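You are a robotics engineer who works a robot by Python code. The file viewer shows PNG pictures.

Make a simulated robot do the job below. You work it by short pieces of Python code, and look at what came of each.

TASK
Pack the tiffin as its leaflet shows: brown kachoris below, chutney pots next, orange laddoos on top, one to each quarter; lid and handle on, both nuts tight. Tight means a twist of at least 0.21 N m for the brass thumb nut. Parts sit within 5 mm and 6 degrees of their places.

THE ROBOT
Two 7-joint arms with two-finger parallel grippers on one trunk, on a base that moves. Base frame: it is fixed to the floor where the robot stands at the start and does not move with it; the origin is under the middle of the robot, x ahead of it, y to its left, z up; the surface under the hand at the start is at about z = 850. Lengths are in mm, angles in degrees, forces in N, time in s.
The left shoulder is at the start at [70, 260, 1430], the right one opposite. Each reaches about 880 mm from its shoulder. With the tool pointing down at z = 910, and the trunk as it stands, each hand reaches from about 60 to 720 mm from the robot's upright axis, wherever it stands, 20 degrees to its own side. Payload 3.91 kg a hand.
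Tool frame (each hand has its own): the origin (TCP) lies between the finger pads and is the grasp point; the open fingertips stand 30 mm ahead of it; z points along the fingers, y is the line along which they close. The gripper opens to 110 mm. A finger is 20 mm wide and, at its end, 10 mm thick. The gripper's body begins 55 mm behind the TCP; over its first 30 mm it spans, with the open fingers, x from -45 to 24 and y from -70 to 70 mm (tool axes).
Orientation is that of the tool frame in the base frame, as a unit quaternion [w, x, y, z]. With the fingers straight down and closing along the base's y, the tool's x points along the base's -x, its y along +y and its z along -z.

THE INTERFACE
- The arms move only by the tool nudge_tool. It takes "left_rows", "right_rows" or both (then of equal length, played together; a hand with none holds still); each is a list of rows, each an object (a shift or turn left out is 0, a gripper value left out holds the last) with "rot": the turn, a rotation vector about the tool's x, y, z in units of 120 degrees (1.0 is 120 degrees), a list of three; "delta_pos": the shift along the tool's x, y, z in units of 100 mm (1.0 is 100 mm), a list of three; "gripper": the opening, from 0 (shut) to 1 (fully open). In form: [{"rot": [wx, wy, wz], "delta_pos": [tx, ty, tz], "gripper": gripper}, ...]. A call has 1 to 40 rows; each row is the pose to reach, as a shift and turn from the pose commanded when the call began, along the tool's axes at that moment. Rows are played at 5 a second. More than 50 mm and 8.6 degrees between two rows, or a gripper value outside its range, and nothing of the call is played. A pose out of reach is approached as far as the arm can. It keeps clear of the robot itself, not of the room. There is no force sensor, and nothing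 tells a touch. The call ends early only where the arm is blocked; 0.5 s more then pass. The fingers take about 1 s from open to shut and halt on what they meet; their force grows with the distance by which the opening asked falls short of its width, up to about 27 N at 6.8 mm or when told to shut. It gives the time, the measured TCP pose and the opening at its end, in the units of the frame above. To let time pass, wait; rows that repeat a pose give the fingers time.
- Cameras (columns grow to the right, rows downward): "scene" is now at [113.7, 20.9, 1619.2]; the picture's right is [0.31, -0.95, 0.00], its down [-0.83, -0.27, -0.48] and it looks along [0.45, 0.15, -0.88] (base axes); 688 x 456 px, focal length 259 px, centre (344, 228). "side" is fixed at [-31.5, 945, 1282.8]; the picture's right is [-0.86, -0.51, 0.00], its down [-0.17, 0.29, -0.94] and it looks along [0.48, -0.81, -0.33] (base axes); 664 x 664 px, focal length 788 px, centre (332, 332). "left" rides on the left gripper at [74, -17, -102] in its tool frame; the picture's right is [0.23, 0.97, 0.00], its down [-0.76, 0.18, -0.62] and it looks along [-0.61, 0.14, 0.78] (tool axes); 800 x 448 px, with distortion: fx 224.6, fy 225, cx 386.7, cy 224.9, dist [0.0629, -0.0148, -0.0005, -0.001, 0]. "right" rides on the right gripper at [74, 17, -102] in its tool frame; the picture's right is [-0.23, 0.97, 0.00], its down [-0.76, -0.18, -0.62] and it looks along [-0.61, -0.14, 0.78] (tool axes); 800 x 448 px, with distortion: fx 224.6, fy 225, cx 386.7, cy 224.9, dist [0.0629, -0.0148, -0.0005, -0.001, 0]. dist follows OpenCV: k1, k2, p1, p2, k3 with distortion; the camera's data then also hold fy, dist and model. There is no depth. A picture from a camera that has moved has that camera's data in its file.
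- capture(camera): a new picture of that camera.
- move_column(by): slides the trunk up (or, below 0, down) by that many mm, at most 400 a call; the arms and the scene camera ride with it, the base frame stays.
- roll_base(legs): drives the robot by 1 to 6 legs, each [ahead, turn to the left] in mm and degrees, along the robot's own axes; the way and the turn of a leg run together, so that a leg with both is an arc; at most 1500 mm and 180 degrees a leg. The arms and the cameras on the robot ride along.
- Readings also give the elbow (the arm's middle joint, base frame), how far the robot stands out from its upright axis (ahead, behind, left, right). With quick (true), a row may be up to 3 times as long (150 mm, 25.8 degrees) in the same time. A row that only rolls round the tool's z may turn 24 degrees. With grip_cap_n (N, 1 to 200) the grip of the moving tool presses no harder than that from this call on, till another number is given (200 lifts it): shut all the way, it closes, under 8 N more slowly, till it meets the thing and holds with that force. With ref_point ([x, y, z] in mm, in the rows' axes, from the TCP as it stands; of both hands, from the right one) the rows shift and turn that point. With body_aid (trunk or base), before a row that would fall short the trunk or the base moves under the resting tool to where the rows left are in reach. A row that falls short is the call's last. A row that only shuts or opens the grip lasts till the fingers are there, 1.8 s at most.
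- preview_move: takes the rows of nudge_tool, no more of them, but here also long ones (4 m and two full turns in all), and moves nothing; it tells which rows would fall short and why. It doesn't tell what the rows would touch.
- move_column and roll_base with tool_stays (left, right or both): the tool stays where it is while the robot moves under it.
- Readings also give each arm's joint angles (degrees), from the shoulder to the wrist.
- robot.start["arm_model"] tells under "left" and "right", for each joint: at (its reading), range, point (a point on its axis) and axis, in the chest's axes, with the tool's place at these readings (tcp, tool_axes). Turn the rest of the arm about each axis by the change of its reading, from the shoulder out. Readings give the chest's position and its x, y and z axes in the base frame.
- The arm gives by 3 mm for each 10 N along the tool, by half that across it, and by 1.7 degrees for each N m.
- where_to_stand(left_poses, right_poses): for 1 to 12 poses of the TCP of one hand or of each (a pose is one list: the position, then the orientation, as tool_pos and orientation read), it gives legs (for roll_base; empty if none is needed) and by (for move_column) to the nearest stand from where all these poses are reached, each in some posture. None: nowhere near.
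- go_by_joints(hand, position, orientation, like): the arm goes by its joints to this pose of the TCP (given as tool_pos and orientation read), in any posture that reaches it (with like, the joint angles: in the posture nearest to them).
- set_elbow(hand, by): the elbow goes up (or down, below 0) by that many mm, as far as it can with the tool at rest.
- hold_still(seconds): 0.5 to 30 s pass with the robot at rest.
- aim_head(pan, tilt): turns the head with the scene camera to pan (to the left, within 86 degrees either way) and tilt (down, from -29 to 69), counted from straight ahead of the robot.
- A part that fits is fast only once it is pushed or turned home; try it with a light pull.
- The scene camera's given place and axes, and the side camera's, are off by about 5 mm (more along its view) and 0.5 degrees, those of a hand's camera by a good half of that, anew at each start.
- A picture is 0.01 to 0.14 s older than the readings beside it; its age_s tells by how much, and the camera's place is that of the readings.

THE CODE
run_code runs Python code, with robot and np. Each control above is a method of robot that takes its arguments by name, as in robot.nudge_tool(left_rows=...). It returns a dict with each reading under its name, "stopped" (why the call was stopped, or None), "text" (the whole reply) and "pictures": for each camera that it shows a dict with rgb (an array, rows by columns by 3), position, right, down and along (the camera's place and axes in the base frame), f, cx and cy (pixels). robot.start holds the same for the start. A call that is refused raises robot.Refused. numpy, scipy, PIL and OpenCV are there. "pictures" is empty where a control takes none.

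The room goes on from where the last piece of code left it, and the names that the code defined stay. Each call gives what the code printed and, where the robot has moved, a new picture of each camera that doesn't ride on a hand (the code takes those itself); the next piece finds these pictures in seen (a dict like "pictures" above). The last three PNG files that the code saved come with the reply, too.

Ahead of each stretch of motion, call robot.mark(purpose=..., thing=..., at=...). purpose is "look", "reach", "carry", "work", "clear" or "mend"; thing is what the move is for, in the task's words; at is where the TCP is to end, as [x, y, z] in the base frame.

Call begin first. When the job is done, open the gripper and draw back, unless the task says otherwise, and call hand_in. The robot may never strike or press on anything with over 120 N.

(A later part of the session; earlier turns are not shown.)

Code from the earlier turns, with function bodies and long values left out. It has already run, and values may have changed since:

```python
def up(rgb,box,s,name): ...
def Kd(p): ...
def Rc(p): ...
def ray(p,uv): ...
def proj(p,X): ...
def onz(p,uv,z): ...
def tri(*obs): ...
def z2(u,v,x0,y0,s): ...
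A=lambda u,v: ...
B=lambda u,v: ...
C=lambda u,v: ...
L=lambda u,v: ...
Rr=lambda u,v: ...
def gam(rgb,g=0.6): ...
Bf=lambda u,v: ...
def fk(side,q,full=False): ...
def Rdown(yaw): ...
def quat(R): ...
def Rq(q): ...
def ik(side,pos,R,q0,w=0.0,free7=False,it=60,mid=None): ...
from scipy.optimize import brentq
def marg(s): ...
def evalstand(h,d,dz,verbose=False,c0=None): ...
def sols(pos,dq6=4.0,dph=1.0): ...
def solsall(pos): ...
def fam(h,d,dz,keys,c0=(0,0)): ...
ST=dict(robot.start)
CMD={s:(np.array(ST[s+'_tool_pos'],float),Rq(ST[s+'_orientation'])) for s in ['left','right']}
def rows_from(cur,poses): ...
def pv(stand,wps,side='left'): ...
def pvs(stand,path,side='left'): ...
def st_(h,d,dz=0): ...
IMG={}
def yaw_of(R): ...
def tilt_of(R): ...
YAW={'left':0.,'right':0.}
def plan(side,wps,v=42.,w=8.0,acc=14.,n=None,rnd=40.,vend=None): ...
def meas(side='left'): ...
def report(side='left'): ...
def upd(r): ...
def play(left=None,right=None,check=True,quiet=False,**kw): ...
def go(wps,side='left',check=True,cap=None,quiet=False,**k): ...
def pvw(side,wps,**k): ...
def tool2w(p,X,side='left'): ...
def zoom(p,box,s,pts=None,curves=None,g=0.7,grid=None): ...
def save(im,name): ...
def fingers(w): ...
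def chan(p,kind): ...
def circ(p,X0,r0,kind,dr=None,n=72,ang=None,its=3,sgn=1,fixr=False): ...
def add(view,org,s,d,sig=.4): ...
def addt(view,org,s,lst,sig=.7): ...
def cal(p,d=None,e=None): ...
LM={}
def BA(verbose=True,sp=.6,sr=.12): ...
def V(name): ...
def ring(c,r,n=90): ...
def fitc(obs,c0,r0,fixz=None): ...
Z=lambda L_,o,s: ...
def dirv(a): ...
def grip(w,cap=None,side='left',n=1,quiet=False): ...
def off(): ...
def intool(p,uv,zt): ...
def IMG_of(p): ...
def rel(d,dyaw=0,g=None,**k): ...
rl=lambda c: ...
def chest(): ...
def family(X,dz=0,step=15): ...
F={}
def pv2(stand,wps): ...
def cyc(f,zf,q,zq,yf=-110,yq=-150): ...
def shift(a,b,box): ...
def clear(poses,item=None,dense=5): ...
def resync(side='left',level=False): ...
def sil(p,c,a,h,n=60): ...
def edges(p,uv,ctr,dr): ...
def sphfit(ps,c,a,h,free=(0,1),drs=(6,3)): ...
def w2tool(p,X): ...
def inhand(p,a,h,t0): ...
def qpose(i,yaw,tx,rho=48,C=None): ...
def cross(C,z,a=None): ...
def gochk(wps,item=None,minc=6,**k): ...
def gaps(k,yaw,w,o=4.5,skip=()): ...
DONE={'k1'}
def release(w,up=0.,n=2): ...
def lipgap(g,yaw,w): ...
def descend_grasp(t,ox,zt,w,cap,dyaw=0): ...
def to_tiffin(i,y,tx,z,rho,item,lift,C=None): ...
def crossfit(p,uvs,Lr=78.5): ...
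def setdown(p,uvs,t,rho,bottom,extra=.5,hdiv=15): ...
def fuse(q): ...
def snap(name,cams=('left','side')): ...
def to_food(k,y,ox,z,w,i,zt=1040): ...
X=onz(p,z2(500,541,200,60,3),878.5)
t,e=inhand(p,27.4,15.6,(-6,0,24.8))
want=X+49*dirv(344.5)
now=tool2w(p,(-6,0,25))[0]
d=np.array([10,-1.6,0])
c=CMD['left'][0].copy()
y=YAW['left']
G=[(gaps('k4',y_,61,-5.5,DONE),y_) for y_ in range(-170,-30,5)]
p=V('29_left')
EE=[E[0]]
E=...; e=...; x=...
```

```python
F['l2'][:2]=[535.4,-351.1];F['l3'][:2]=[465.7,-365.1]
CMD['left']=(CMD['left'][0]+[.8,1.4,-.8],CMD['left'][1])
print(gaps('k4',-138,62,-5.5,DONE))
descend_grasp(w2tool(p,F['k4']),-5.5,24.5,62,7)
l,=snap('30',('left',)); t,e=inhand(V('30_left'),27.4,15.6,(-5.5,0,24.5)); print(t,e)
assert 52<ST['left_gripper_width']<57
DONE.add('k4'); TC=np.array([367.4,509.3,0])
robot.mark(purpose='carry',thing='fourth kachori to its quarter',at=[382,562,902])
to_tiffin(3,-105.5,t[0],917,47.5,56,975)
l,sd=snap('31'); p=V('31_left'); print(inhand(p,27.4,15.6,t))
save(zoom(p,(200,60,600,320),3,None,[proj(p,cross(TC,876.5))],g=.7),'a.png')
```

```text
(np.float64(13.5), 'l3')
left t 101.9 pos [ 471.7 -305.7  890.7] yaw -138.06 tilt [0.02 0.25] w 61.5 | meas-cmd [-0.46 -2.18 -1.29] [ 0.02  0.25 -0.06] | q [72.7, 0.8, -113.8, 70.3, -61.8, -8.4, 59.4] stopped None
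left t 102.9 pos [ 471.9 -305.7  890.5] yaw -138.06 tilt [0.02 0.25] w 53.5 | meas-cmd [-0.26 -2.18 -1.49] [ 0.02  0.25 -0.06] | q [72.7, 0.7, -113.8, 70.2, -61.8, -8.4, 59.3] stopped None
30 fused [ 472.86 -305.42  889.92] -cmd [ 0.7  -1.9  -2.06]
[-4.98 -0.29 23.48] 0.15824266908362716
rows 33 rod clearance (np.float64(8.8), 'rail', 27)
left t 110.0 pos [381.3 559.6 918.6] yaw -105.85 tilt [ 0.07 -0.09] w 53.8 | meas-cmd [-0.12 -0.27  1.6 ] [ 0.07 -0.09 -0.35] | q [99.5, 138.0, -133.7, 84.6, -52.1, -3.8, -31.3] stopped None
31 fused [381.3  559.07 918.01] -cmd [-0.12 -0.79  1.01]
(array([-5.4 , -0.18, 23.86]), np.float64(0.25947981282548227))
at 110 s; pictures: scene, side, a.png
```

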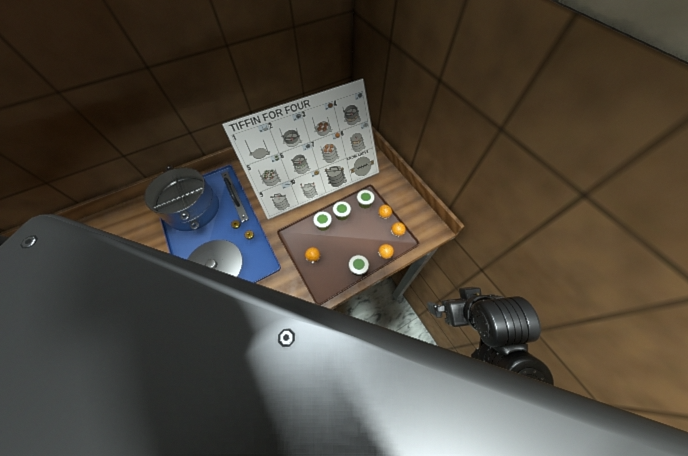

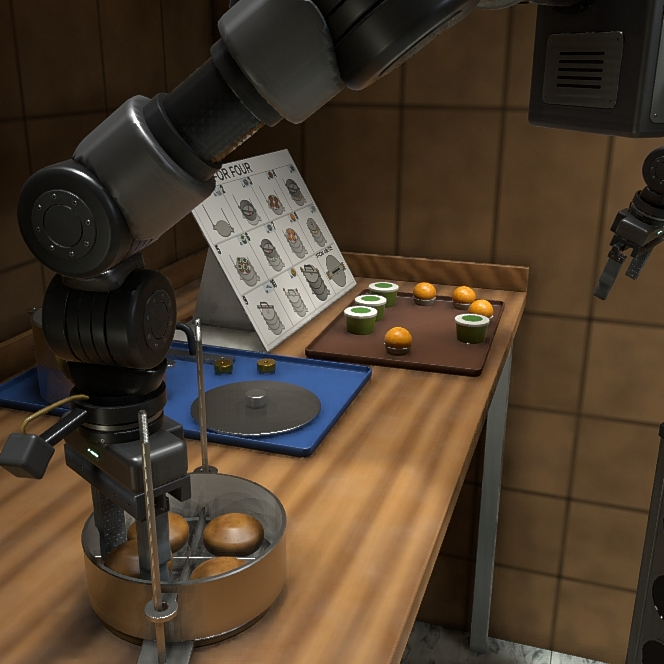

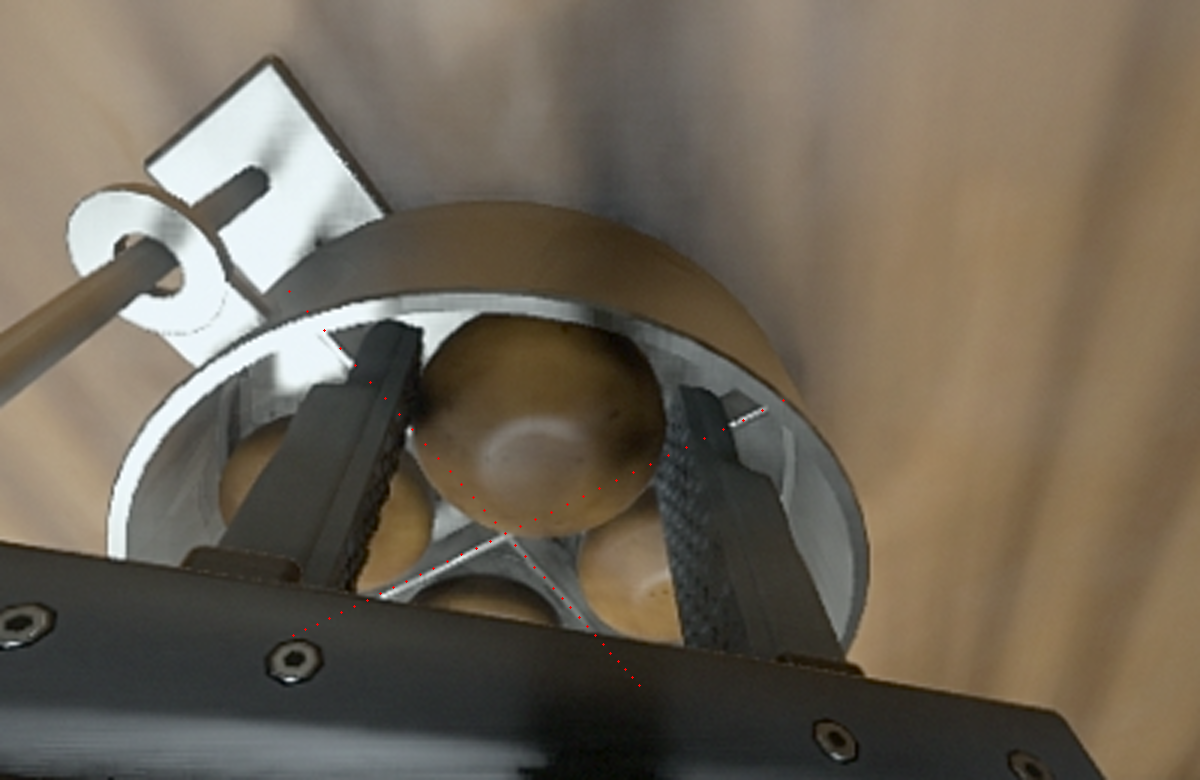

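```python
add('31_left',(200,60),3,{'rLb':(253,182)},.7)
def place(d,dz):
    c=CMD['left'][0]+np.array([d[0],d[1],0]); y=YAW['left']; assert np.hypot(d[0],d[1])<8 and 0<dz<30
    go([(c[0],c[1],c[2]-dz*.3,y),(c[0],c[1],c[2]-dz,y)],v=8,acc=4,vend=2.5,rnd=3)
place(2.8*dirv(74.5),16.8)
assert off()[2]<3.5
robot.mark(purpose='clear',thing='fourth kachori',at=[382,562,1040])
release(59)
g=np.array([752.2,237.3,0])+14*dirv(-77.7); c=CMD['left'][0]
robot.mark(purpose='reach',thing='second tin, by its divider',at=[g[0],g[1],944])
gochk([(c[0],c[1],1040,YAW['left']),(540,520,1040,-98,40),(g[0],g[1],1030,-77.6,24),(g[0],g[1],975,-77.6,24)],rnd=[40,120,45],v=45,acc=11,vend=6,minc=5)
l,sd=snap('32'); p=V('32_left'); C2=np.array([752.2,237.3,0])
save(zoom(p,(100,60,660,330),3,None,[proj(p,cross(C2,977.8-53,12.3)),proj(p,ring((752.2,237.3,1013.8-53),84.3))],g=.6),'a.png')
save(zoom(V('32_side'),(70,440,310,664),4,g=.6),'c.png')
```

```text
left t 111.2 pos [382.3 563.2 901.3] yaw -105.69 tilt [ 0.07 -0.09] w 53.8 | meas-cmd [0.13 0.63 1.1 ] [ 0.07 -0.09 -0.19] | q [102.2, 137.3, -136.7, 81.1, -50.8, -3.4, -33.0] stopped None
left t 111.8 pos [381.7 562.5 900.8] yaw -105.21 tilt [ 0.23 -0.11] w 58.7 | meas-cmd [-0.47 -0.07  0.6 ] [ 0.23 -0.11  0.29] | q [102.3, 137.4, -136.7, 81.3, -50.9, -3.6, -32.5] stopped None
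rows 21 rod clearance (np.float64(8.7), 'wrist', 1)
left t 116.9 pos [754.5 223.  973.3] yaw -77.66 tilt [0.14 0.18] w 28.8 | meas-cmd [-0.68 -0.62 -1.7 ] [ 0.14  0.18 -0.06] | q [83.1, 71.6, -116.4, 76.4, -57.7, 5.1, 55.5] stopped None
32 fused [754.98 223.04 974.54] -cmd [-0.2  -0.58 -0.46]
at 117 s; pictures: scene, side, a.png, c.png
```

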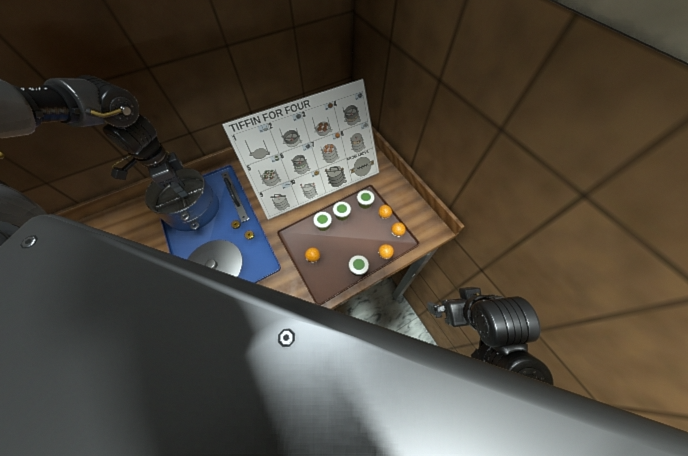

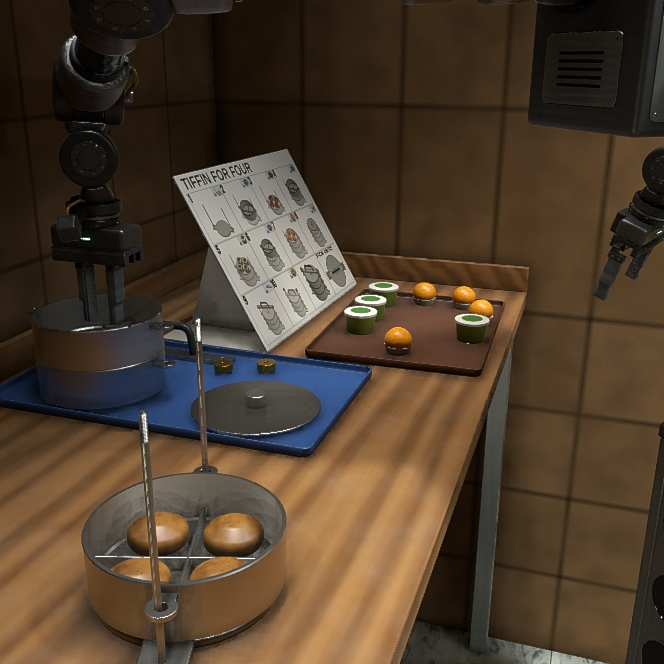

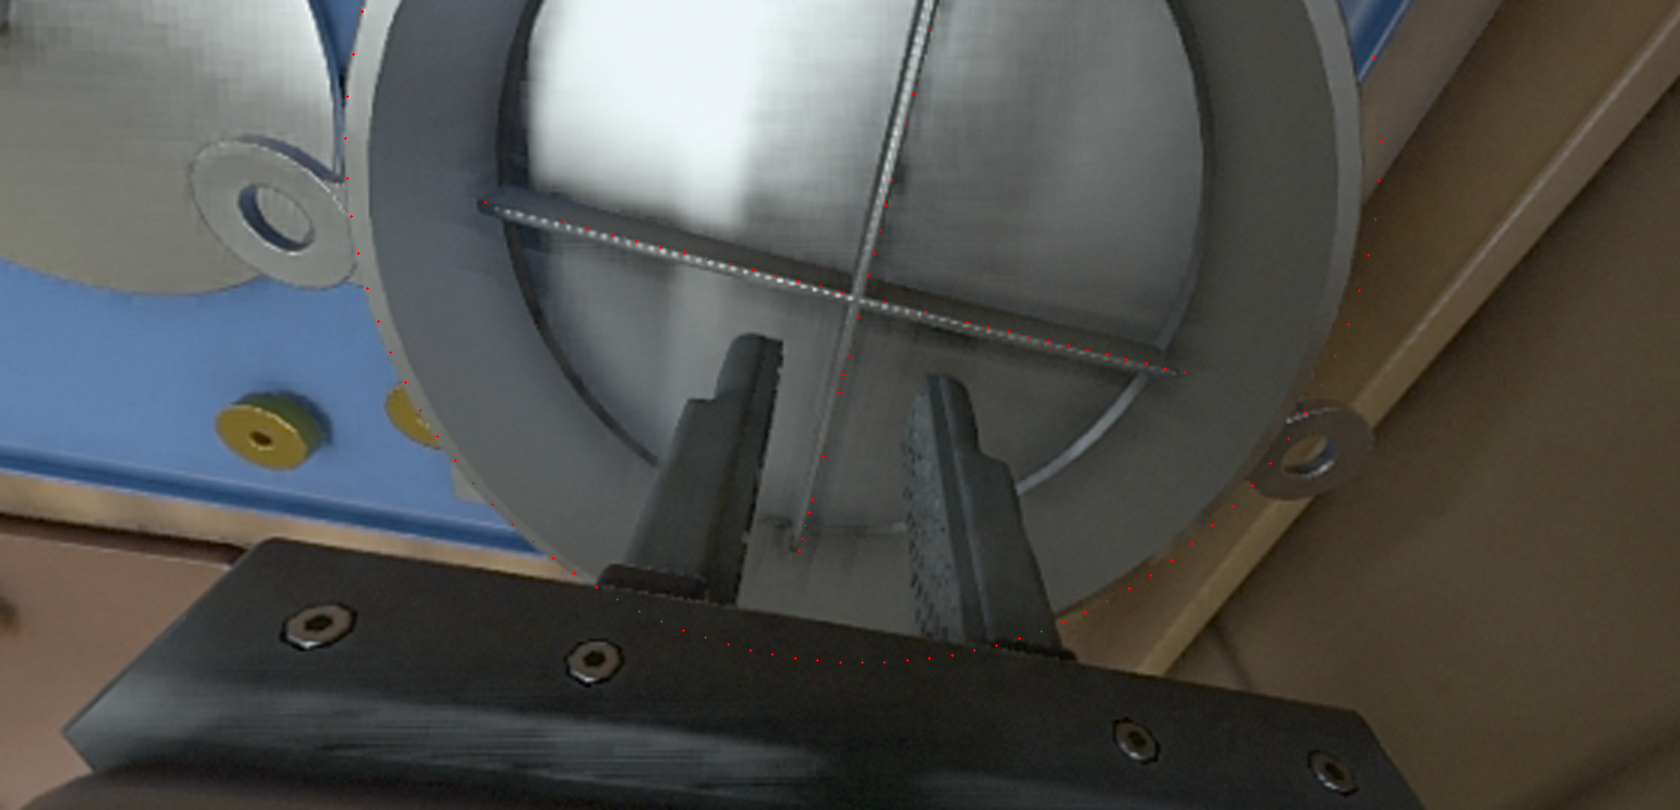

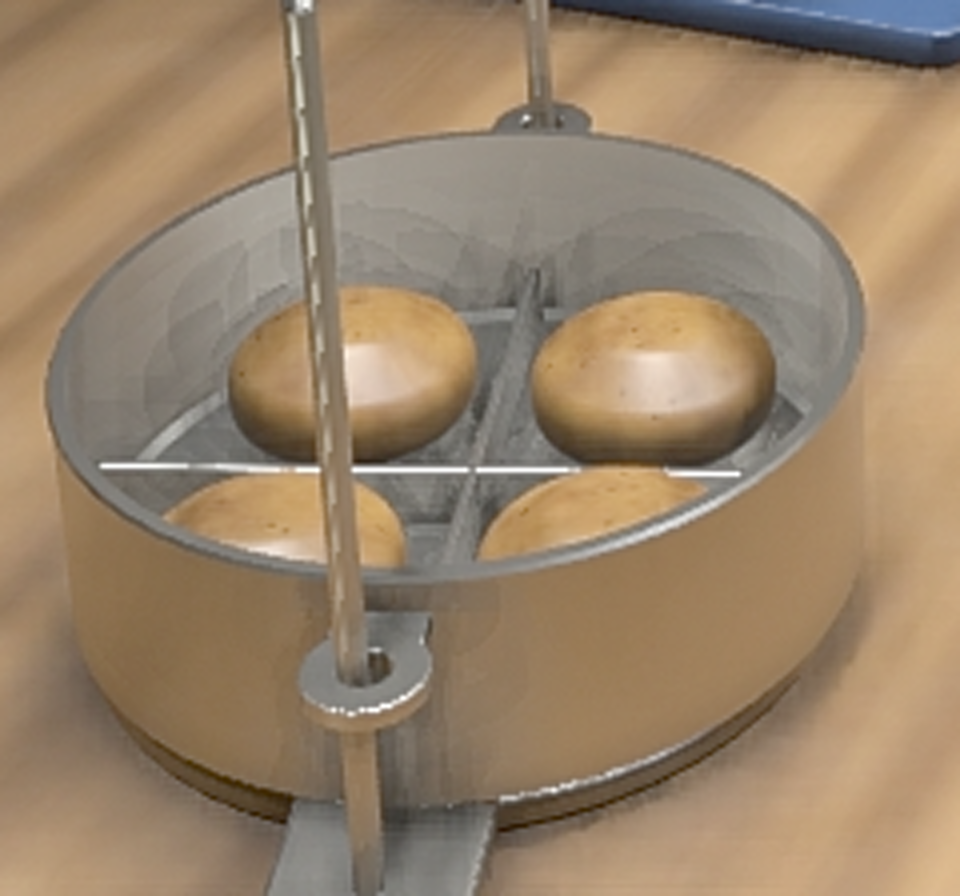

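```python
uvs=Z([(854,299),(481,206),(1179,374)],(100,60),3)
f=lambda zt:np.linalg.norm(intool(p,uvs[1],zt)-intool(p,uvs[2],zt))
p5=V('5_left'); Lref=np.linalg.norm(intool(p5,z2(410,250,100,60,3),19)-intool(p5,z2(1234,435,100,60,3),19)); 
zt=brentq(lambda z:f(z)-Lref,0,100); X=intool(p,uvs[0],zt); print(Lref,X,tool2w(p,X),intool(p,uvs[1],zt),intool(p,uvs[2],zt))
add('32_left',(100,60),3,{'nut2':(261,438),'e2':(276,217)},.5)
d=CMD['left'][1]@np.array([X[0]-14,X[1],X[2]-18.3]); print(d); assert np.hypot(d[0],d[1])<4 and -36<d[2]<-26
c=CMD['left'][0]+d
go([(*c,-77.6,14)],v=20,acc=8,vend=4,cap=200)
grip(0)
l,=snap('33',('left',)); p=V('33_left')
assert 1.5<ST['left_gripper_width']<3.5
save(zoom(p,(100,60,660,330),3,g=.6),'a.png')
```

```text
156.9686608689798 [14.46 -1.61 46.99] [[750.13 237.   927.63]] [ 14.61 -78.95  46.99] [14.43 78.01 46.99]
[ -1.67   0.11 -28.69]
left t 118.9 pos [754.  223.6 947.8] yaw -77.50 tilt [ 0.18 -0.14] w 14.5 | meas-cmd [ 0.49 -0.13  1.49] [ 0.18 -0.14  0.1 ] | q [78.4, 70.0, -116.3, 74.4, -52.9, 5.3, 55.9] stopped None
left t 119.5 pos [754.1 223.7 947.7] yaw -77.66 tilt [ 0.02 -0.16] w 2.5 | meas-cmd [ 0.59 -0.03  1.39] [ 0.02 -0.16 -0.06] | q [78.4, 70.0, -116.3, 74.3, -52.9, 5.4, 55.7] stopped None
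33 fused [753.87 223.09 947.4 ] -cmd [ 0.35 -0.64  1.09]
at 120 s; pictures: scene, side, a.png
```

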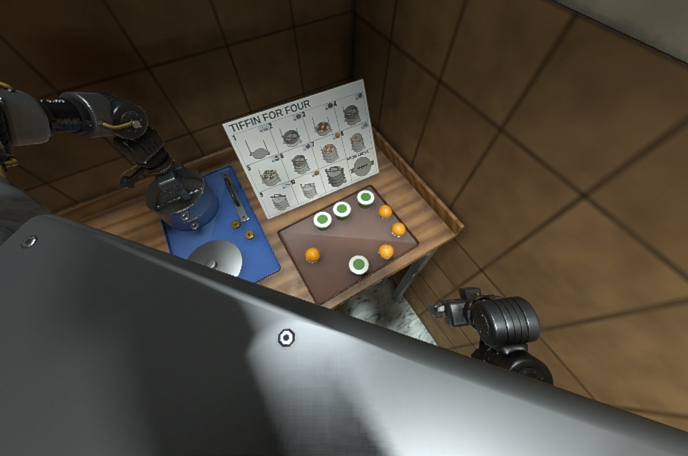

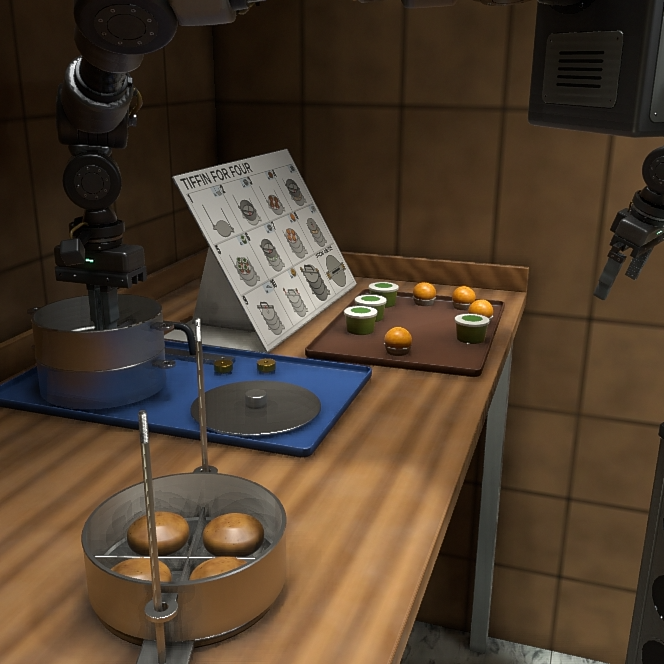

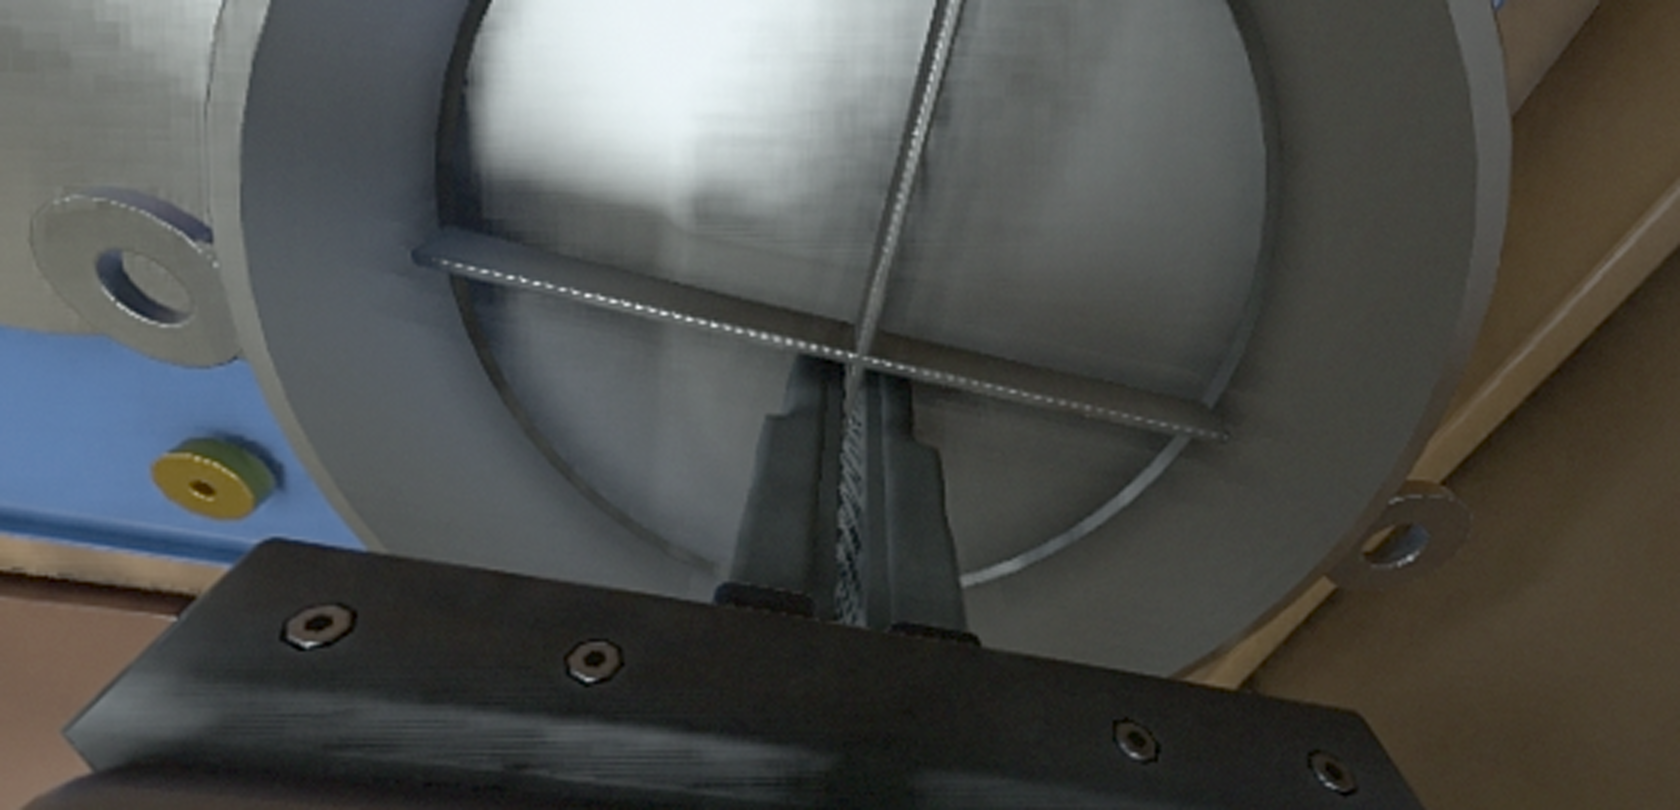

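```python
def earfit(p,a,b,L_=200.4):
    zt=brentq(lambda z:np.linalg.norm(intool(p,a,z)-intool(p,b,z))-L_,-40,80); return np.array([intool(p,a,zt),intool(p,b,zt)])
BA(False,sp=.6,sr=.08)
E1=earfit(V('5_left'),*Z([(133,283),(1405,545)],(100,60),3)); E2=earfit(V('33_left'),*Z([(145,286),(1393,546)],(100,60),3)); print(E1,E2)
print('tin1 ears threaded',tool2w(V('8_left'),E1),'seated',tool2w(V('9_left'),E1)); print({k:LM[k] for k in ('rLt','rRt','rLb','rRb')})
RODS=[np.array([317.3,597.4]),np.array([416.7,422.7])]
def tin_pose(E,zear):
    d=RODS[1]-RODS[0]; e=E[1]-E[0]; y=np.degrees(np.arctan2(d[1],d[0]))-90-np.degrees(np.arctan2(e[0],e[1]))
    g=np.r_[(RODS[0]+RODS[1])/2,zear]-Rdown(y)@E.mean(0); return g,y
g,y=tin_pose(E2,1069); print(g,y,g+E2@Rdown(y).T)
robot.mark(purpose='carry',thing='second tin onto the rods',at=[g[0],g[1],950])
c=CMD['left'][0]
go([(c[0],c[1],1010,-77.6),(740,250,1060,-85),(560,430,1122,-125),(g[0],g[1],1118,y),(*g,y)],v=36,acc=8,vend=4,rnd=[30,60,120,40])
l,sd=snap('34'); p=V('34_left'); print(shift(IMG['33_left'],IMG['34_left'],(365,160,410,190)),tool2w(p,E2))
s=V('34_side'); save(np.hstack([zoom(s,(110,370,180,450),10,proj(s,[tool2w(p,E2)[0]]),g=.6),zoom(p,(100,105,190,205),8,g=.7)]),'a.png')
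```

```text
[[  13.77 -100.     -6.67]
 [  13.92  100.4    -6.67]] [[  12.76 -100.02   -5.2 ]
 [  12.27  100.38   -5.2 ]]
tin1 ears threaded [[ 316.96  596.91 1052.48]
 [ 415.35  422.33 1052.46]] seated [[317.63 597.27 902.9 ]
 [415.64 422.47 902.75]]
{'rLt': array([ 317.59,  596.02, 1060.25]), 'rRt': array([ 416.67,  421.47, 1059.25]), 'rLb': array([318.  , 596.68, 853.03]), 'rRb': array([416.72, 422.9 , 854.51])}
[ 356.04  503.99 1063.8 ] -150.2209898011139 [[ 317.45  597.14 1069.  ]
 [ 416.55  422.96 1069.  ]]
left t 124.8 pos [ 356.   503.  1064.9] yaw -150.09 tilt [-0.03  0.11] w 2.5 | meas-cmd [-0.04 -0.99  1.1 ] [-0.03  0.11  0.13] | q [64.9, 141.8, -118.5, 115.6, -42.3, 0.9, -54.9] stopped None
34 fused [ 356.19  503.43 1064.7 ] -cmd [ 0.14 -0.56  0.91]
(array([0.  , 0.25]), 0.528) [[ 317.37  596.49 1069.9 ]
 [ 416.92  422.56 1069.84]]
at 125 s; pictures: scene, side, a.png
```

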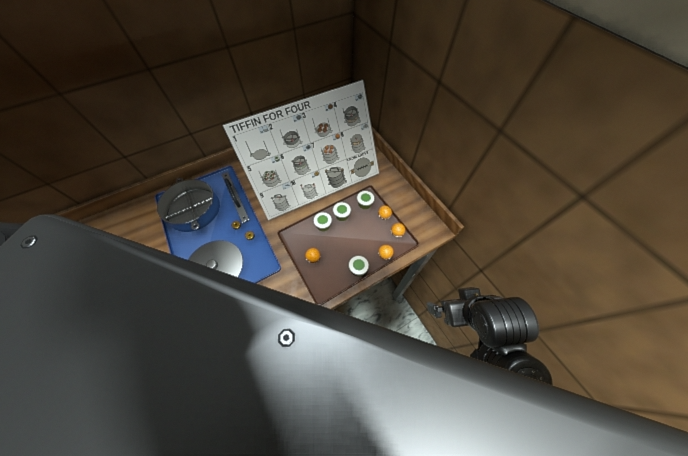

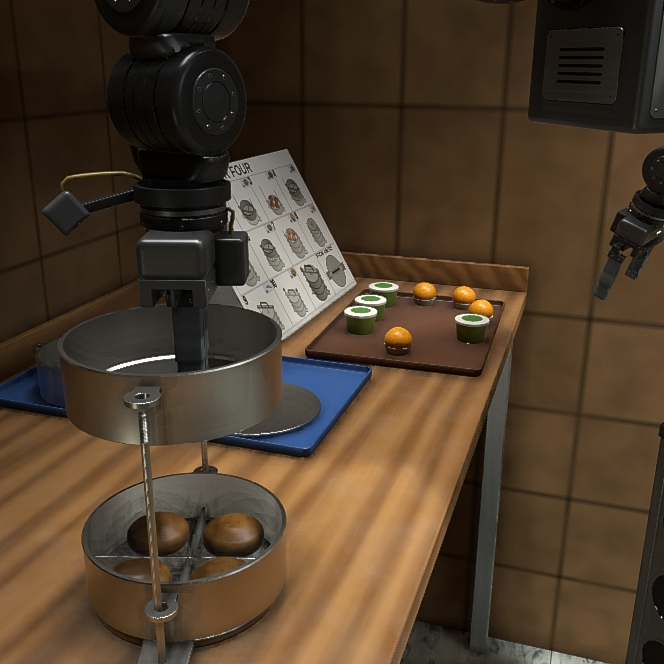

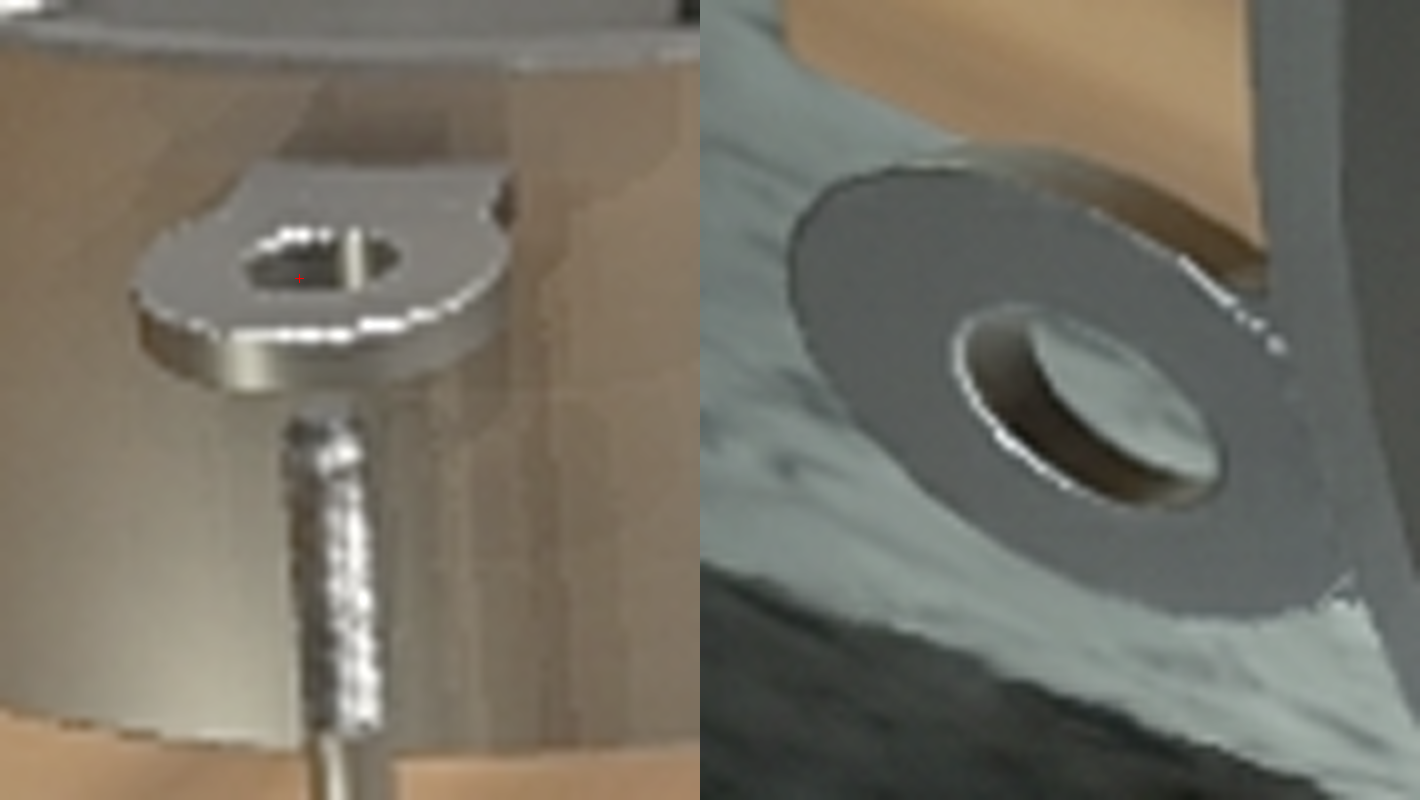

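```python
rel((.2,.5,-18),v=6,acc=4)
l,sd=snap('35'); p=V('35_left')
a=zoom(p,(100,105,190,195),8,g=.7);b=zoom(p,(520,190,610,280),8,g=.7)
save(np.hstack([a,b]),'a.png')
```

```text
left t 126.1 pos [ 358.   504.2 1046.9] yaw -149.98 tilt [ 0.36 -0.02] w 2.5 | meas-cmd [ 1.76 -0.29  1.1 ] [ 0.36 -0.02  0.24] | q [63.7, 139.0, -122.7, 114.7, -36.7, -0.4, -54.3] stopped None
35 fused [ 357.51  503.9  1046.38] -cmd [ 1.26 -0.59  0.58]
at 126 s; pictures: scene, side, a.png
```

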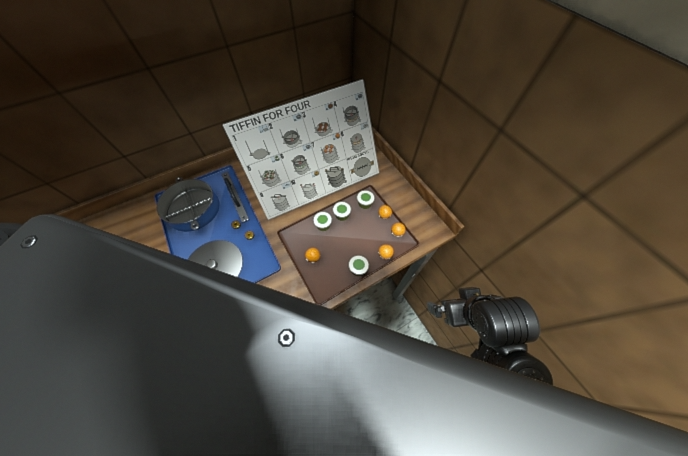

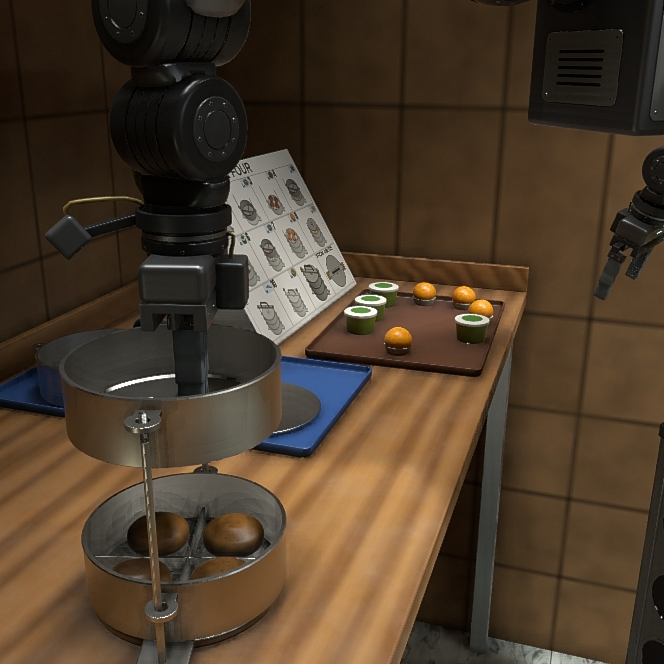

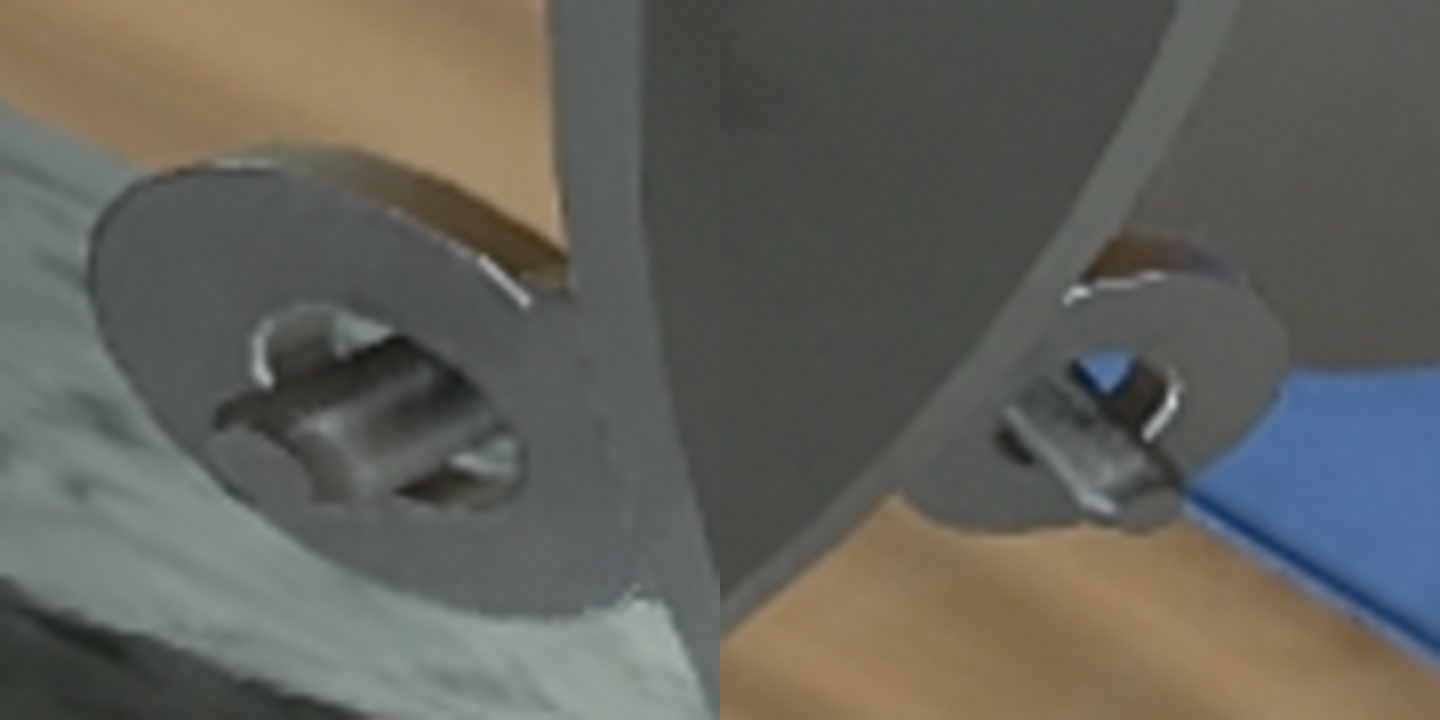

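```python
add('35_left',(100,105),8,{'rLt':(262,468)},.8)
add('35_left',(520,190),8,{'rRt':(1147-720,508)},.8)
c=CMD['left'][0]+1.3*dirv(-150); y=YAW['left']-.35
go([(c[0],c[1],1020,y),(c[0],c[1],948.5,y)],v=20,acc=6,vend=2,rnd=10)
l,sd=snap('36'); p=V('36_left'); print(tool2w(p,E2))
save(zoom(p,(60,60,700,330),2,g=.7),'a.png')
save(zoom(V('36_side'),(60,420,310,664),5,g=.6),'b.png')
```

```text
left t 128.8 pos [355.1 503.6 951.6] yaw -150.57 tilt [0.33 0.09] w 2.5 | meas-cmd [-0.02 -0.24  3.1 ] [0.33 0.09 0.01] | q [79.3, 132.9, -140.3, 104.8, -31.7, -5.6, -58.9] stopped None
36 fused [354.71 503.48 951.45] -cmd [-0.4  -0.36  2.95]
[[316.69 596.84 957.12]
 [414.73 422.06 956.21]]
at 129 s; pictures: scene, side, a.png, b.png
```

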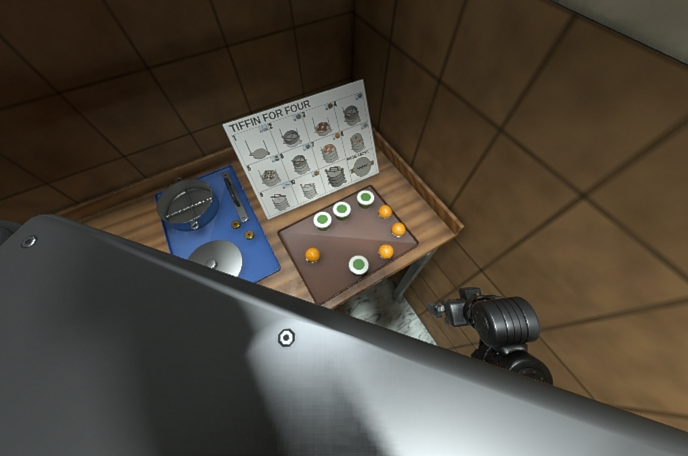

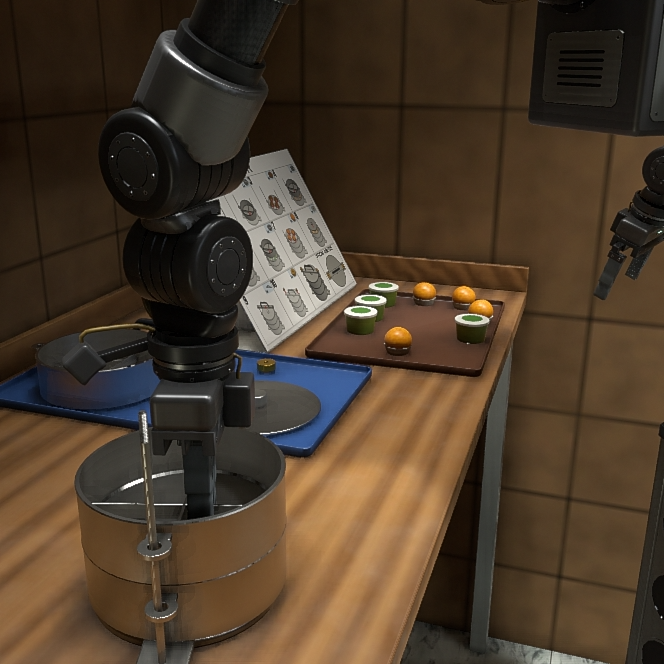

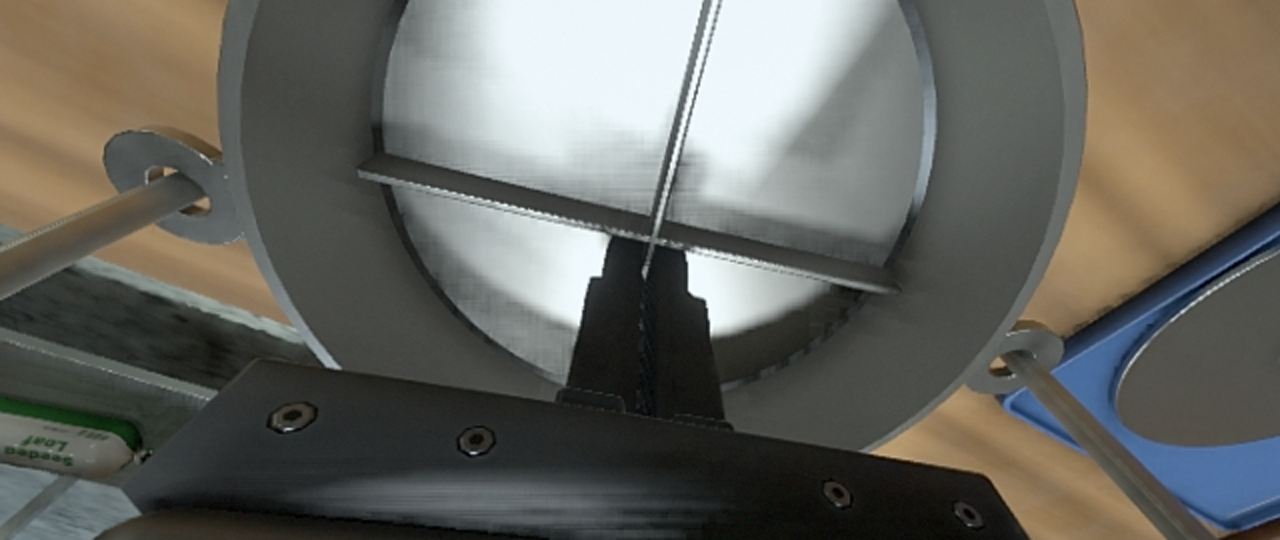

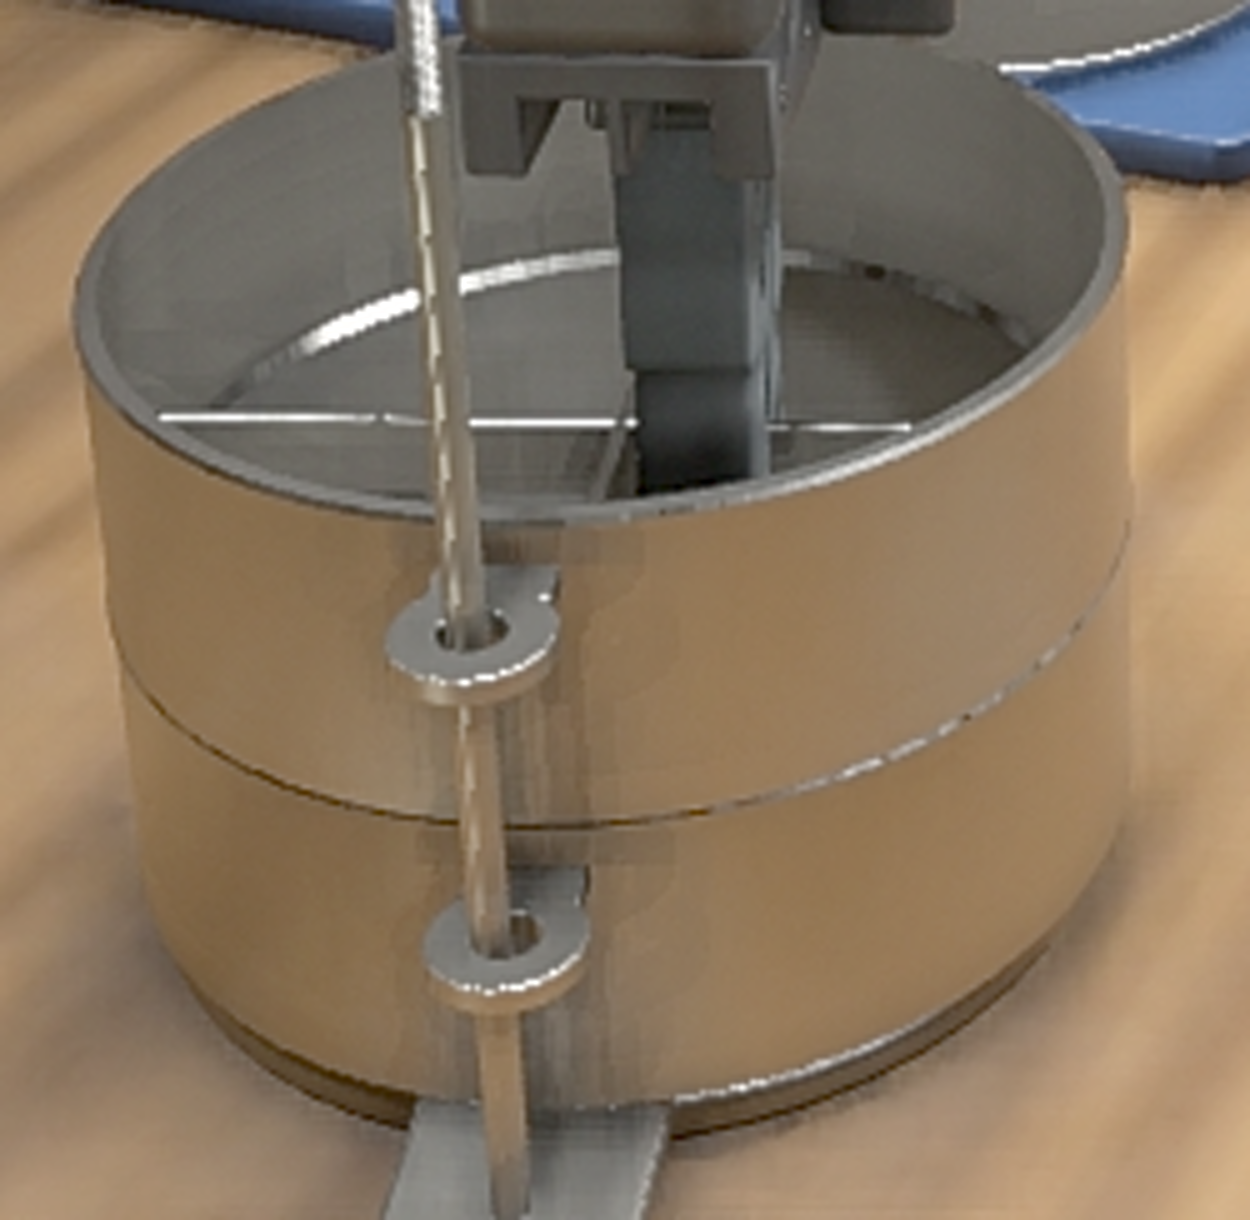

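```python
TC2=tool2w(p,E2).mean(0)*[1,1,0]; print(TC2)
robot.mark(purpose='clear',thing='second tin',at=[355,503,1050])
release(20)
robot.mark(purpose='reach',thing='first chutney pot',at=[565,-154,906])
c=CMD['left'][0]; y0=YAW['left']; k=F['p1']; y=-105.5
gochk([(c[0],c[1],1035,y0),(520,535,1035,-145,66),(605,220,1010,-125,66),(k[0],k[1],990,y),(k[0],k[1],945,y)],rnd=[40,110,150,35],v=45,acc=11,vend=8)
l,sd=snap('37'); p=V('37_left')
def potfit(p,X):
    X,r,uv,E,e=circ(p,X,16,'green',dr=7); X2,r2,uv2,E2_,e2=circ(p,X,26.5,'white',dr=3)
    print('pot',X,'r %.2f'%r,'lid',X2,'r %.2f'%r2,'err %.2f %.2f'%(e,e2)); return X,np.vstack([E,E2_])
for k_ in ('p1','p2','p3','p4'): F[k_][2]=887.8
X,E=potfit(p,F['p1']); F['p1']=X; print(w2tool(p,X))
X2,E_=potfit(p,F['p2'])
save(zoom(p,(200,40,600,290),3,np.vstack([E,E_]),g=.7),'b.png')
save(zoom(V('37_side'),(60,420,310,664),4,g=.6),'c.png')
```

```text
[365.71 509.45   0.  ]
left t 129.6 pos [354.4 504.1 949.1] yaw -150.57 tilt [0.22 0.06] w 20.4 | meas-cmd [-0.72  0.26  0.6 ] [0.22 0.06 0.01] | q [79.5, 132.9, -140.5, 104.8, -31.6, -5.7, -58.9] stopped None
rows 26 rod clearance (np.float64(35.3), 'rail', 4)
left t 135.3 pos [ 566.3 -154.4  943. ] yaw -105.53 tilt [0.34 0.12] w 66.1 | meas-cmd [ 0.96 -0.6  -2.  ] [ 0.34  0.12 -0.03] | q [75.9, 28.8, -107.3, 94.4, -67.1, -14.0, 85.5] stopped None
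37 fused [ 566.87 -154.66  943.55] -cmd [ 1.53 -0.85 -1.45]
pot [ 562.96 -154.73  887.8 ] r 16.74 lid [ 563.04 -153.96  887.8 ] r 26.93 err 0.10 0.07
[-1.36 -3.57 55.75]
pot [ 580.87 -222.59  887.8 ] r 16.60 lid [ 580.74 -221.37  887.8 ] r 26.87 err 0.11 0.09
at 135 s; pictures: scene, side, b.png, c.png
```

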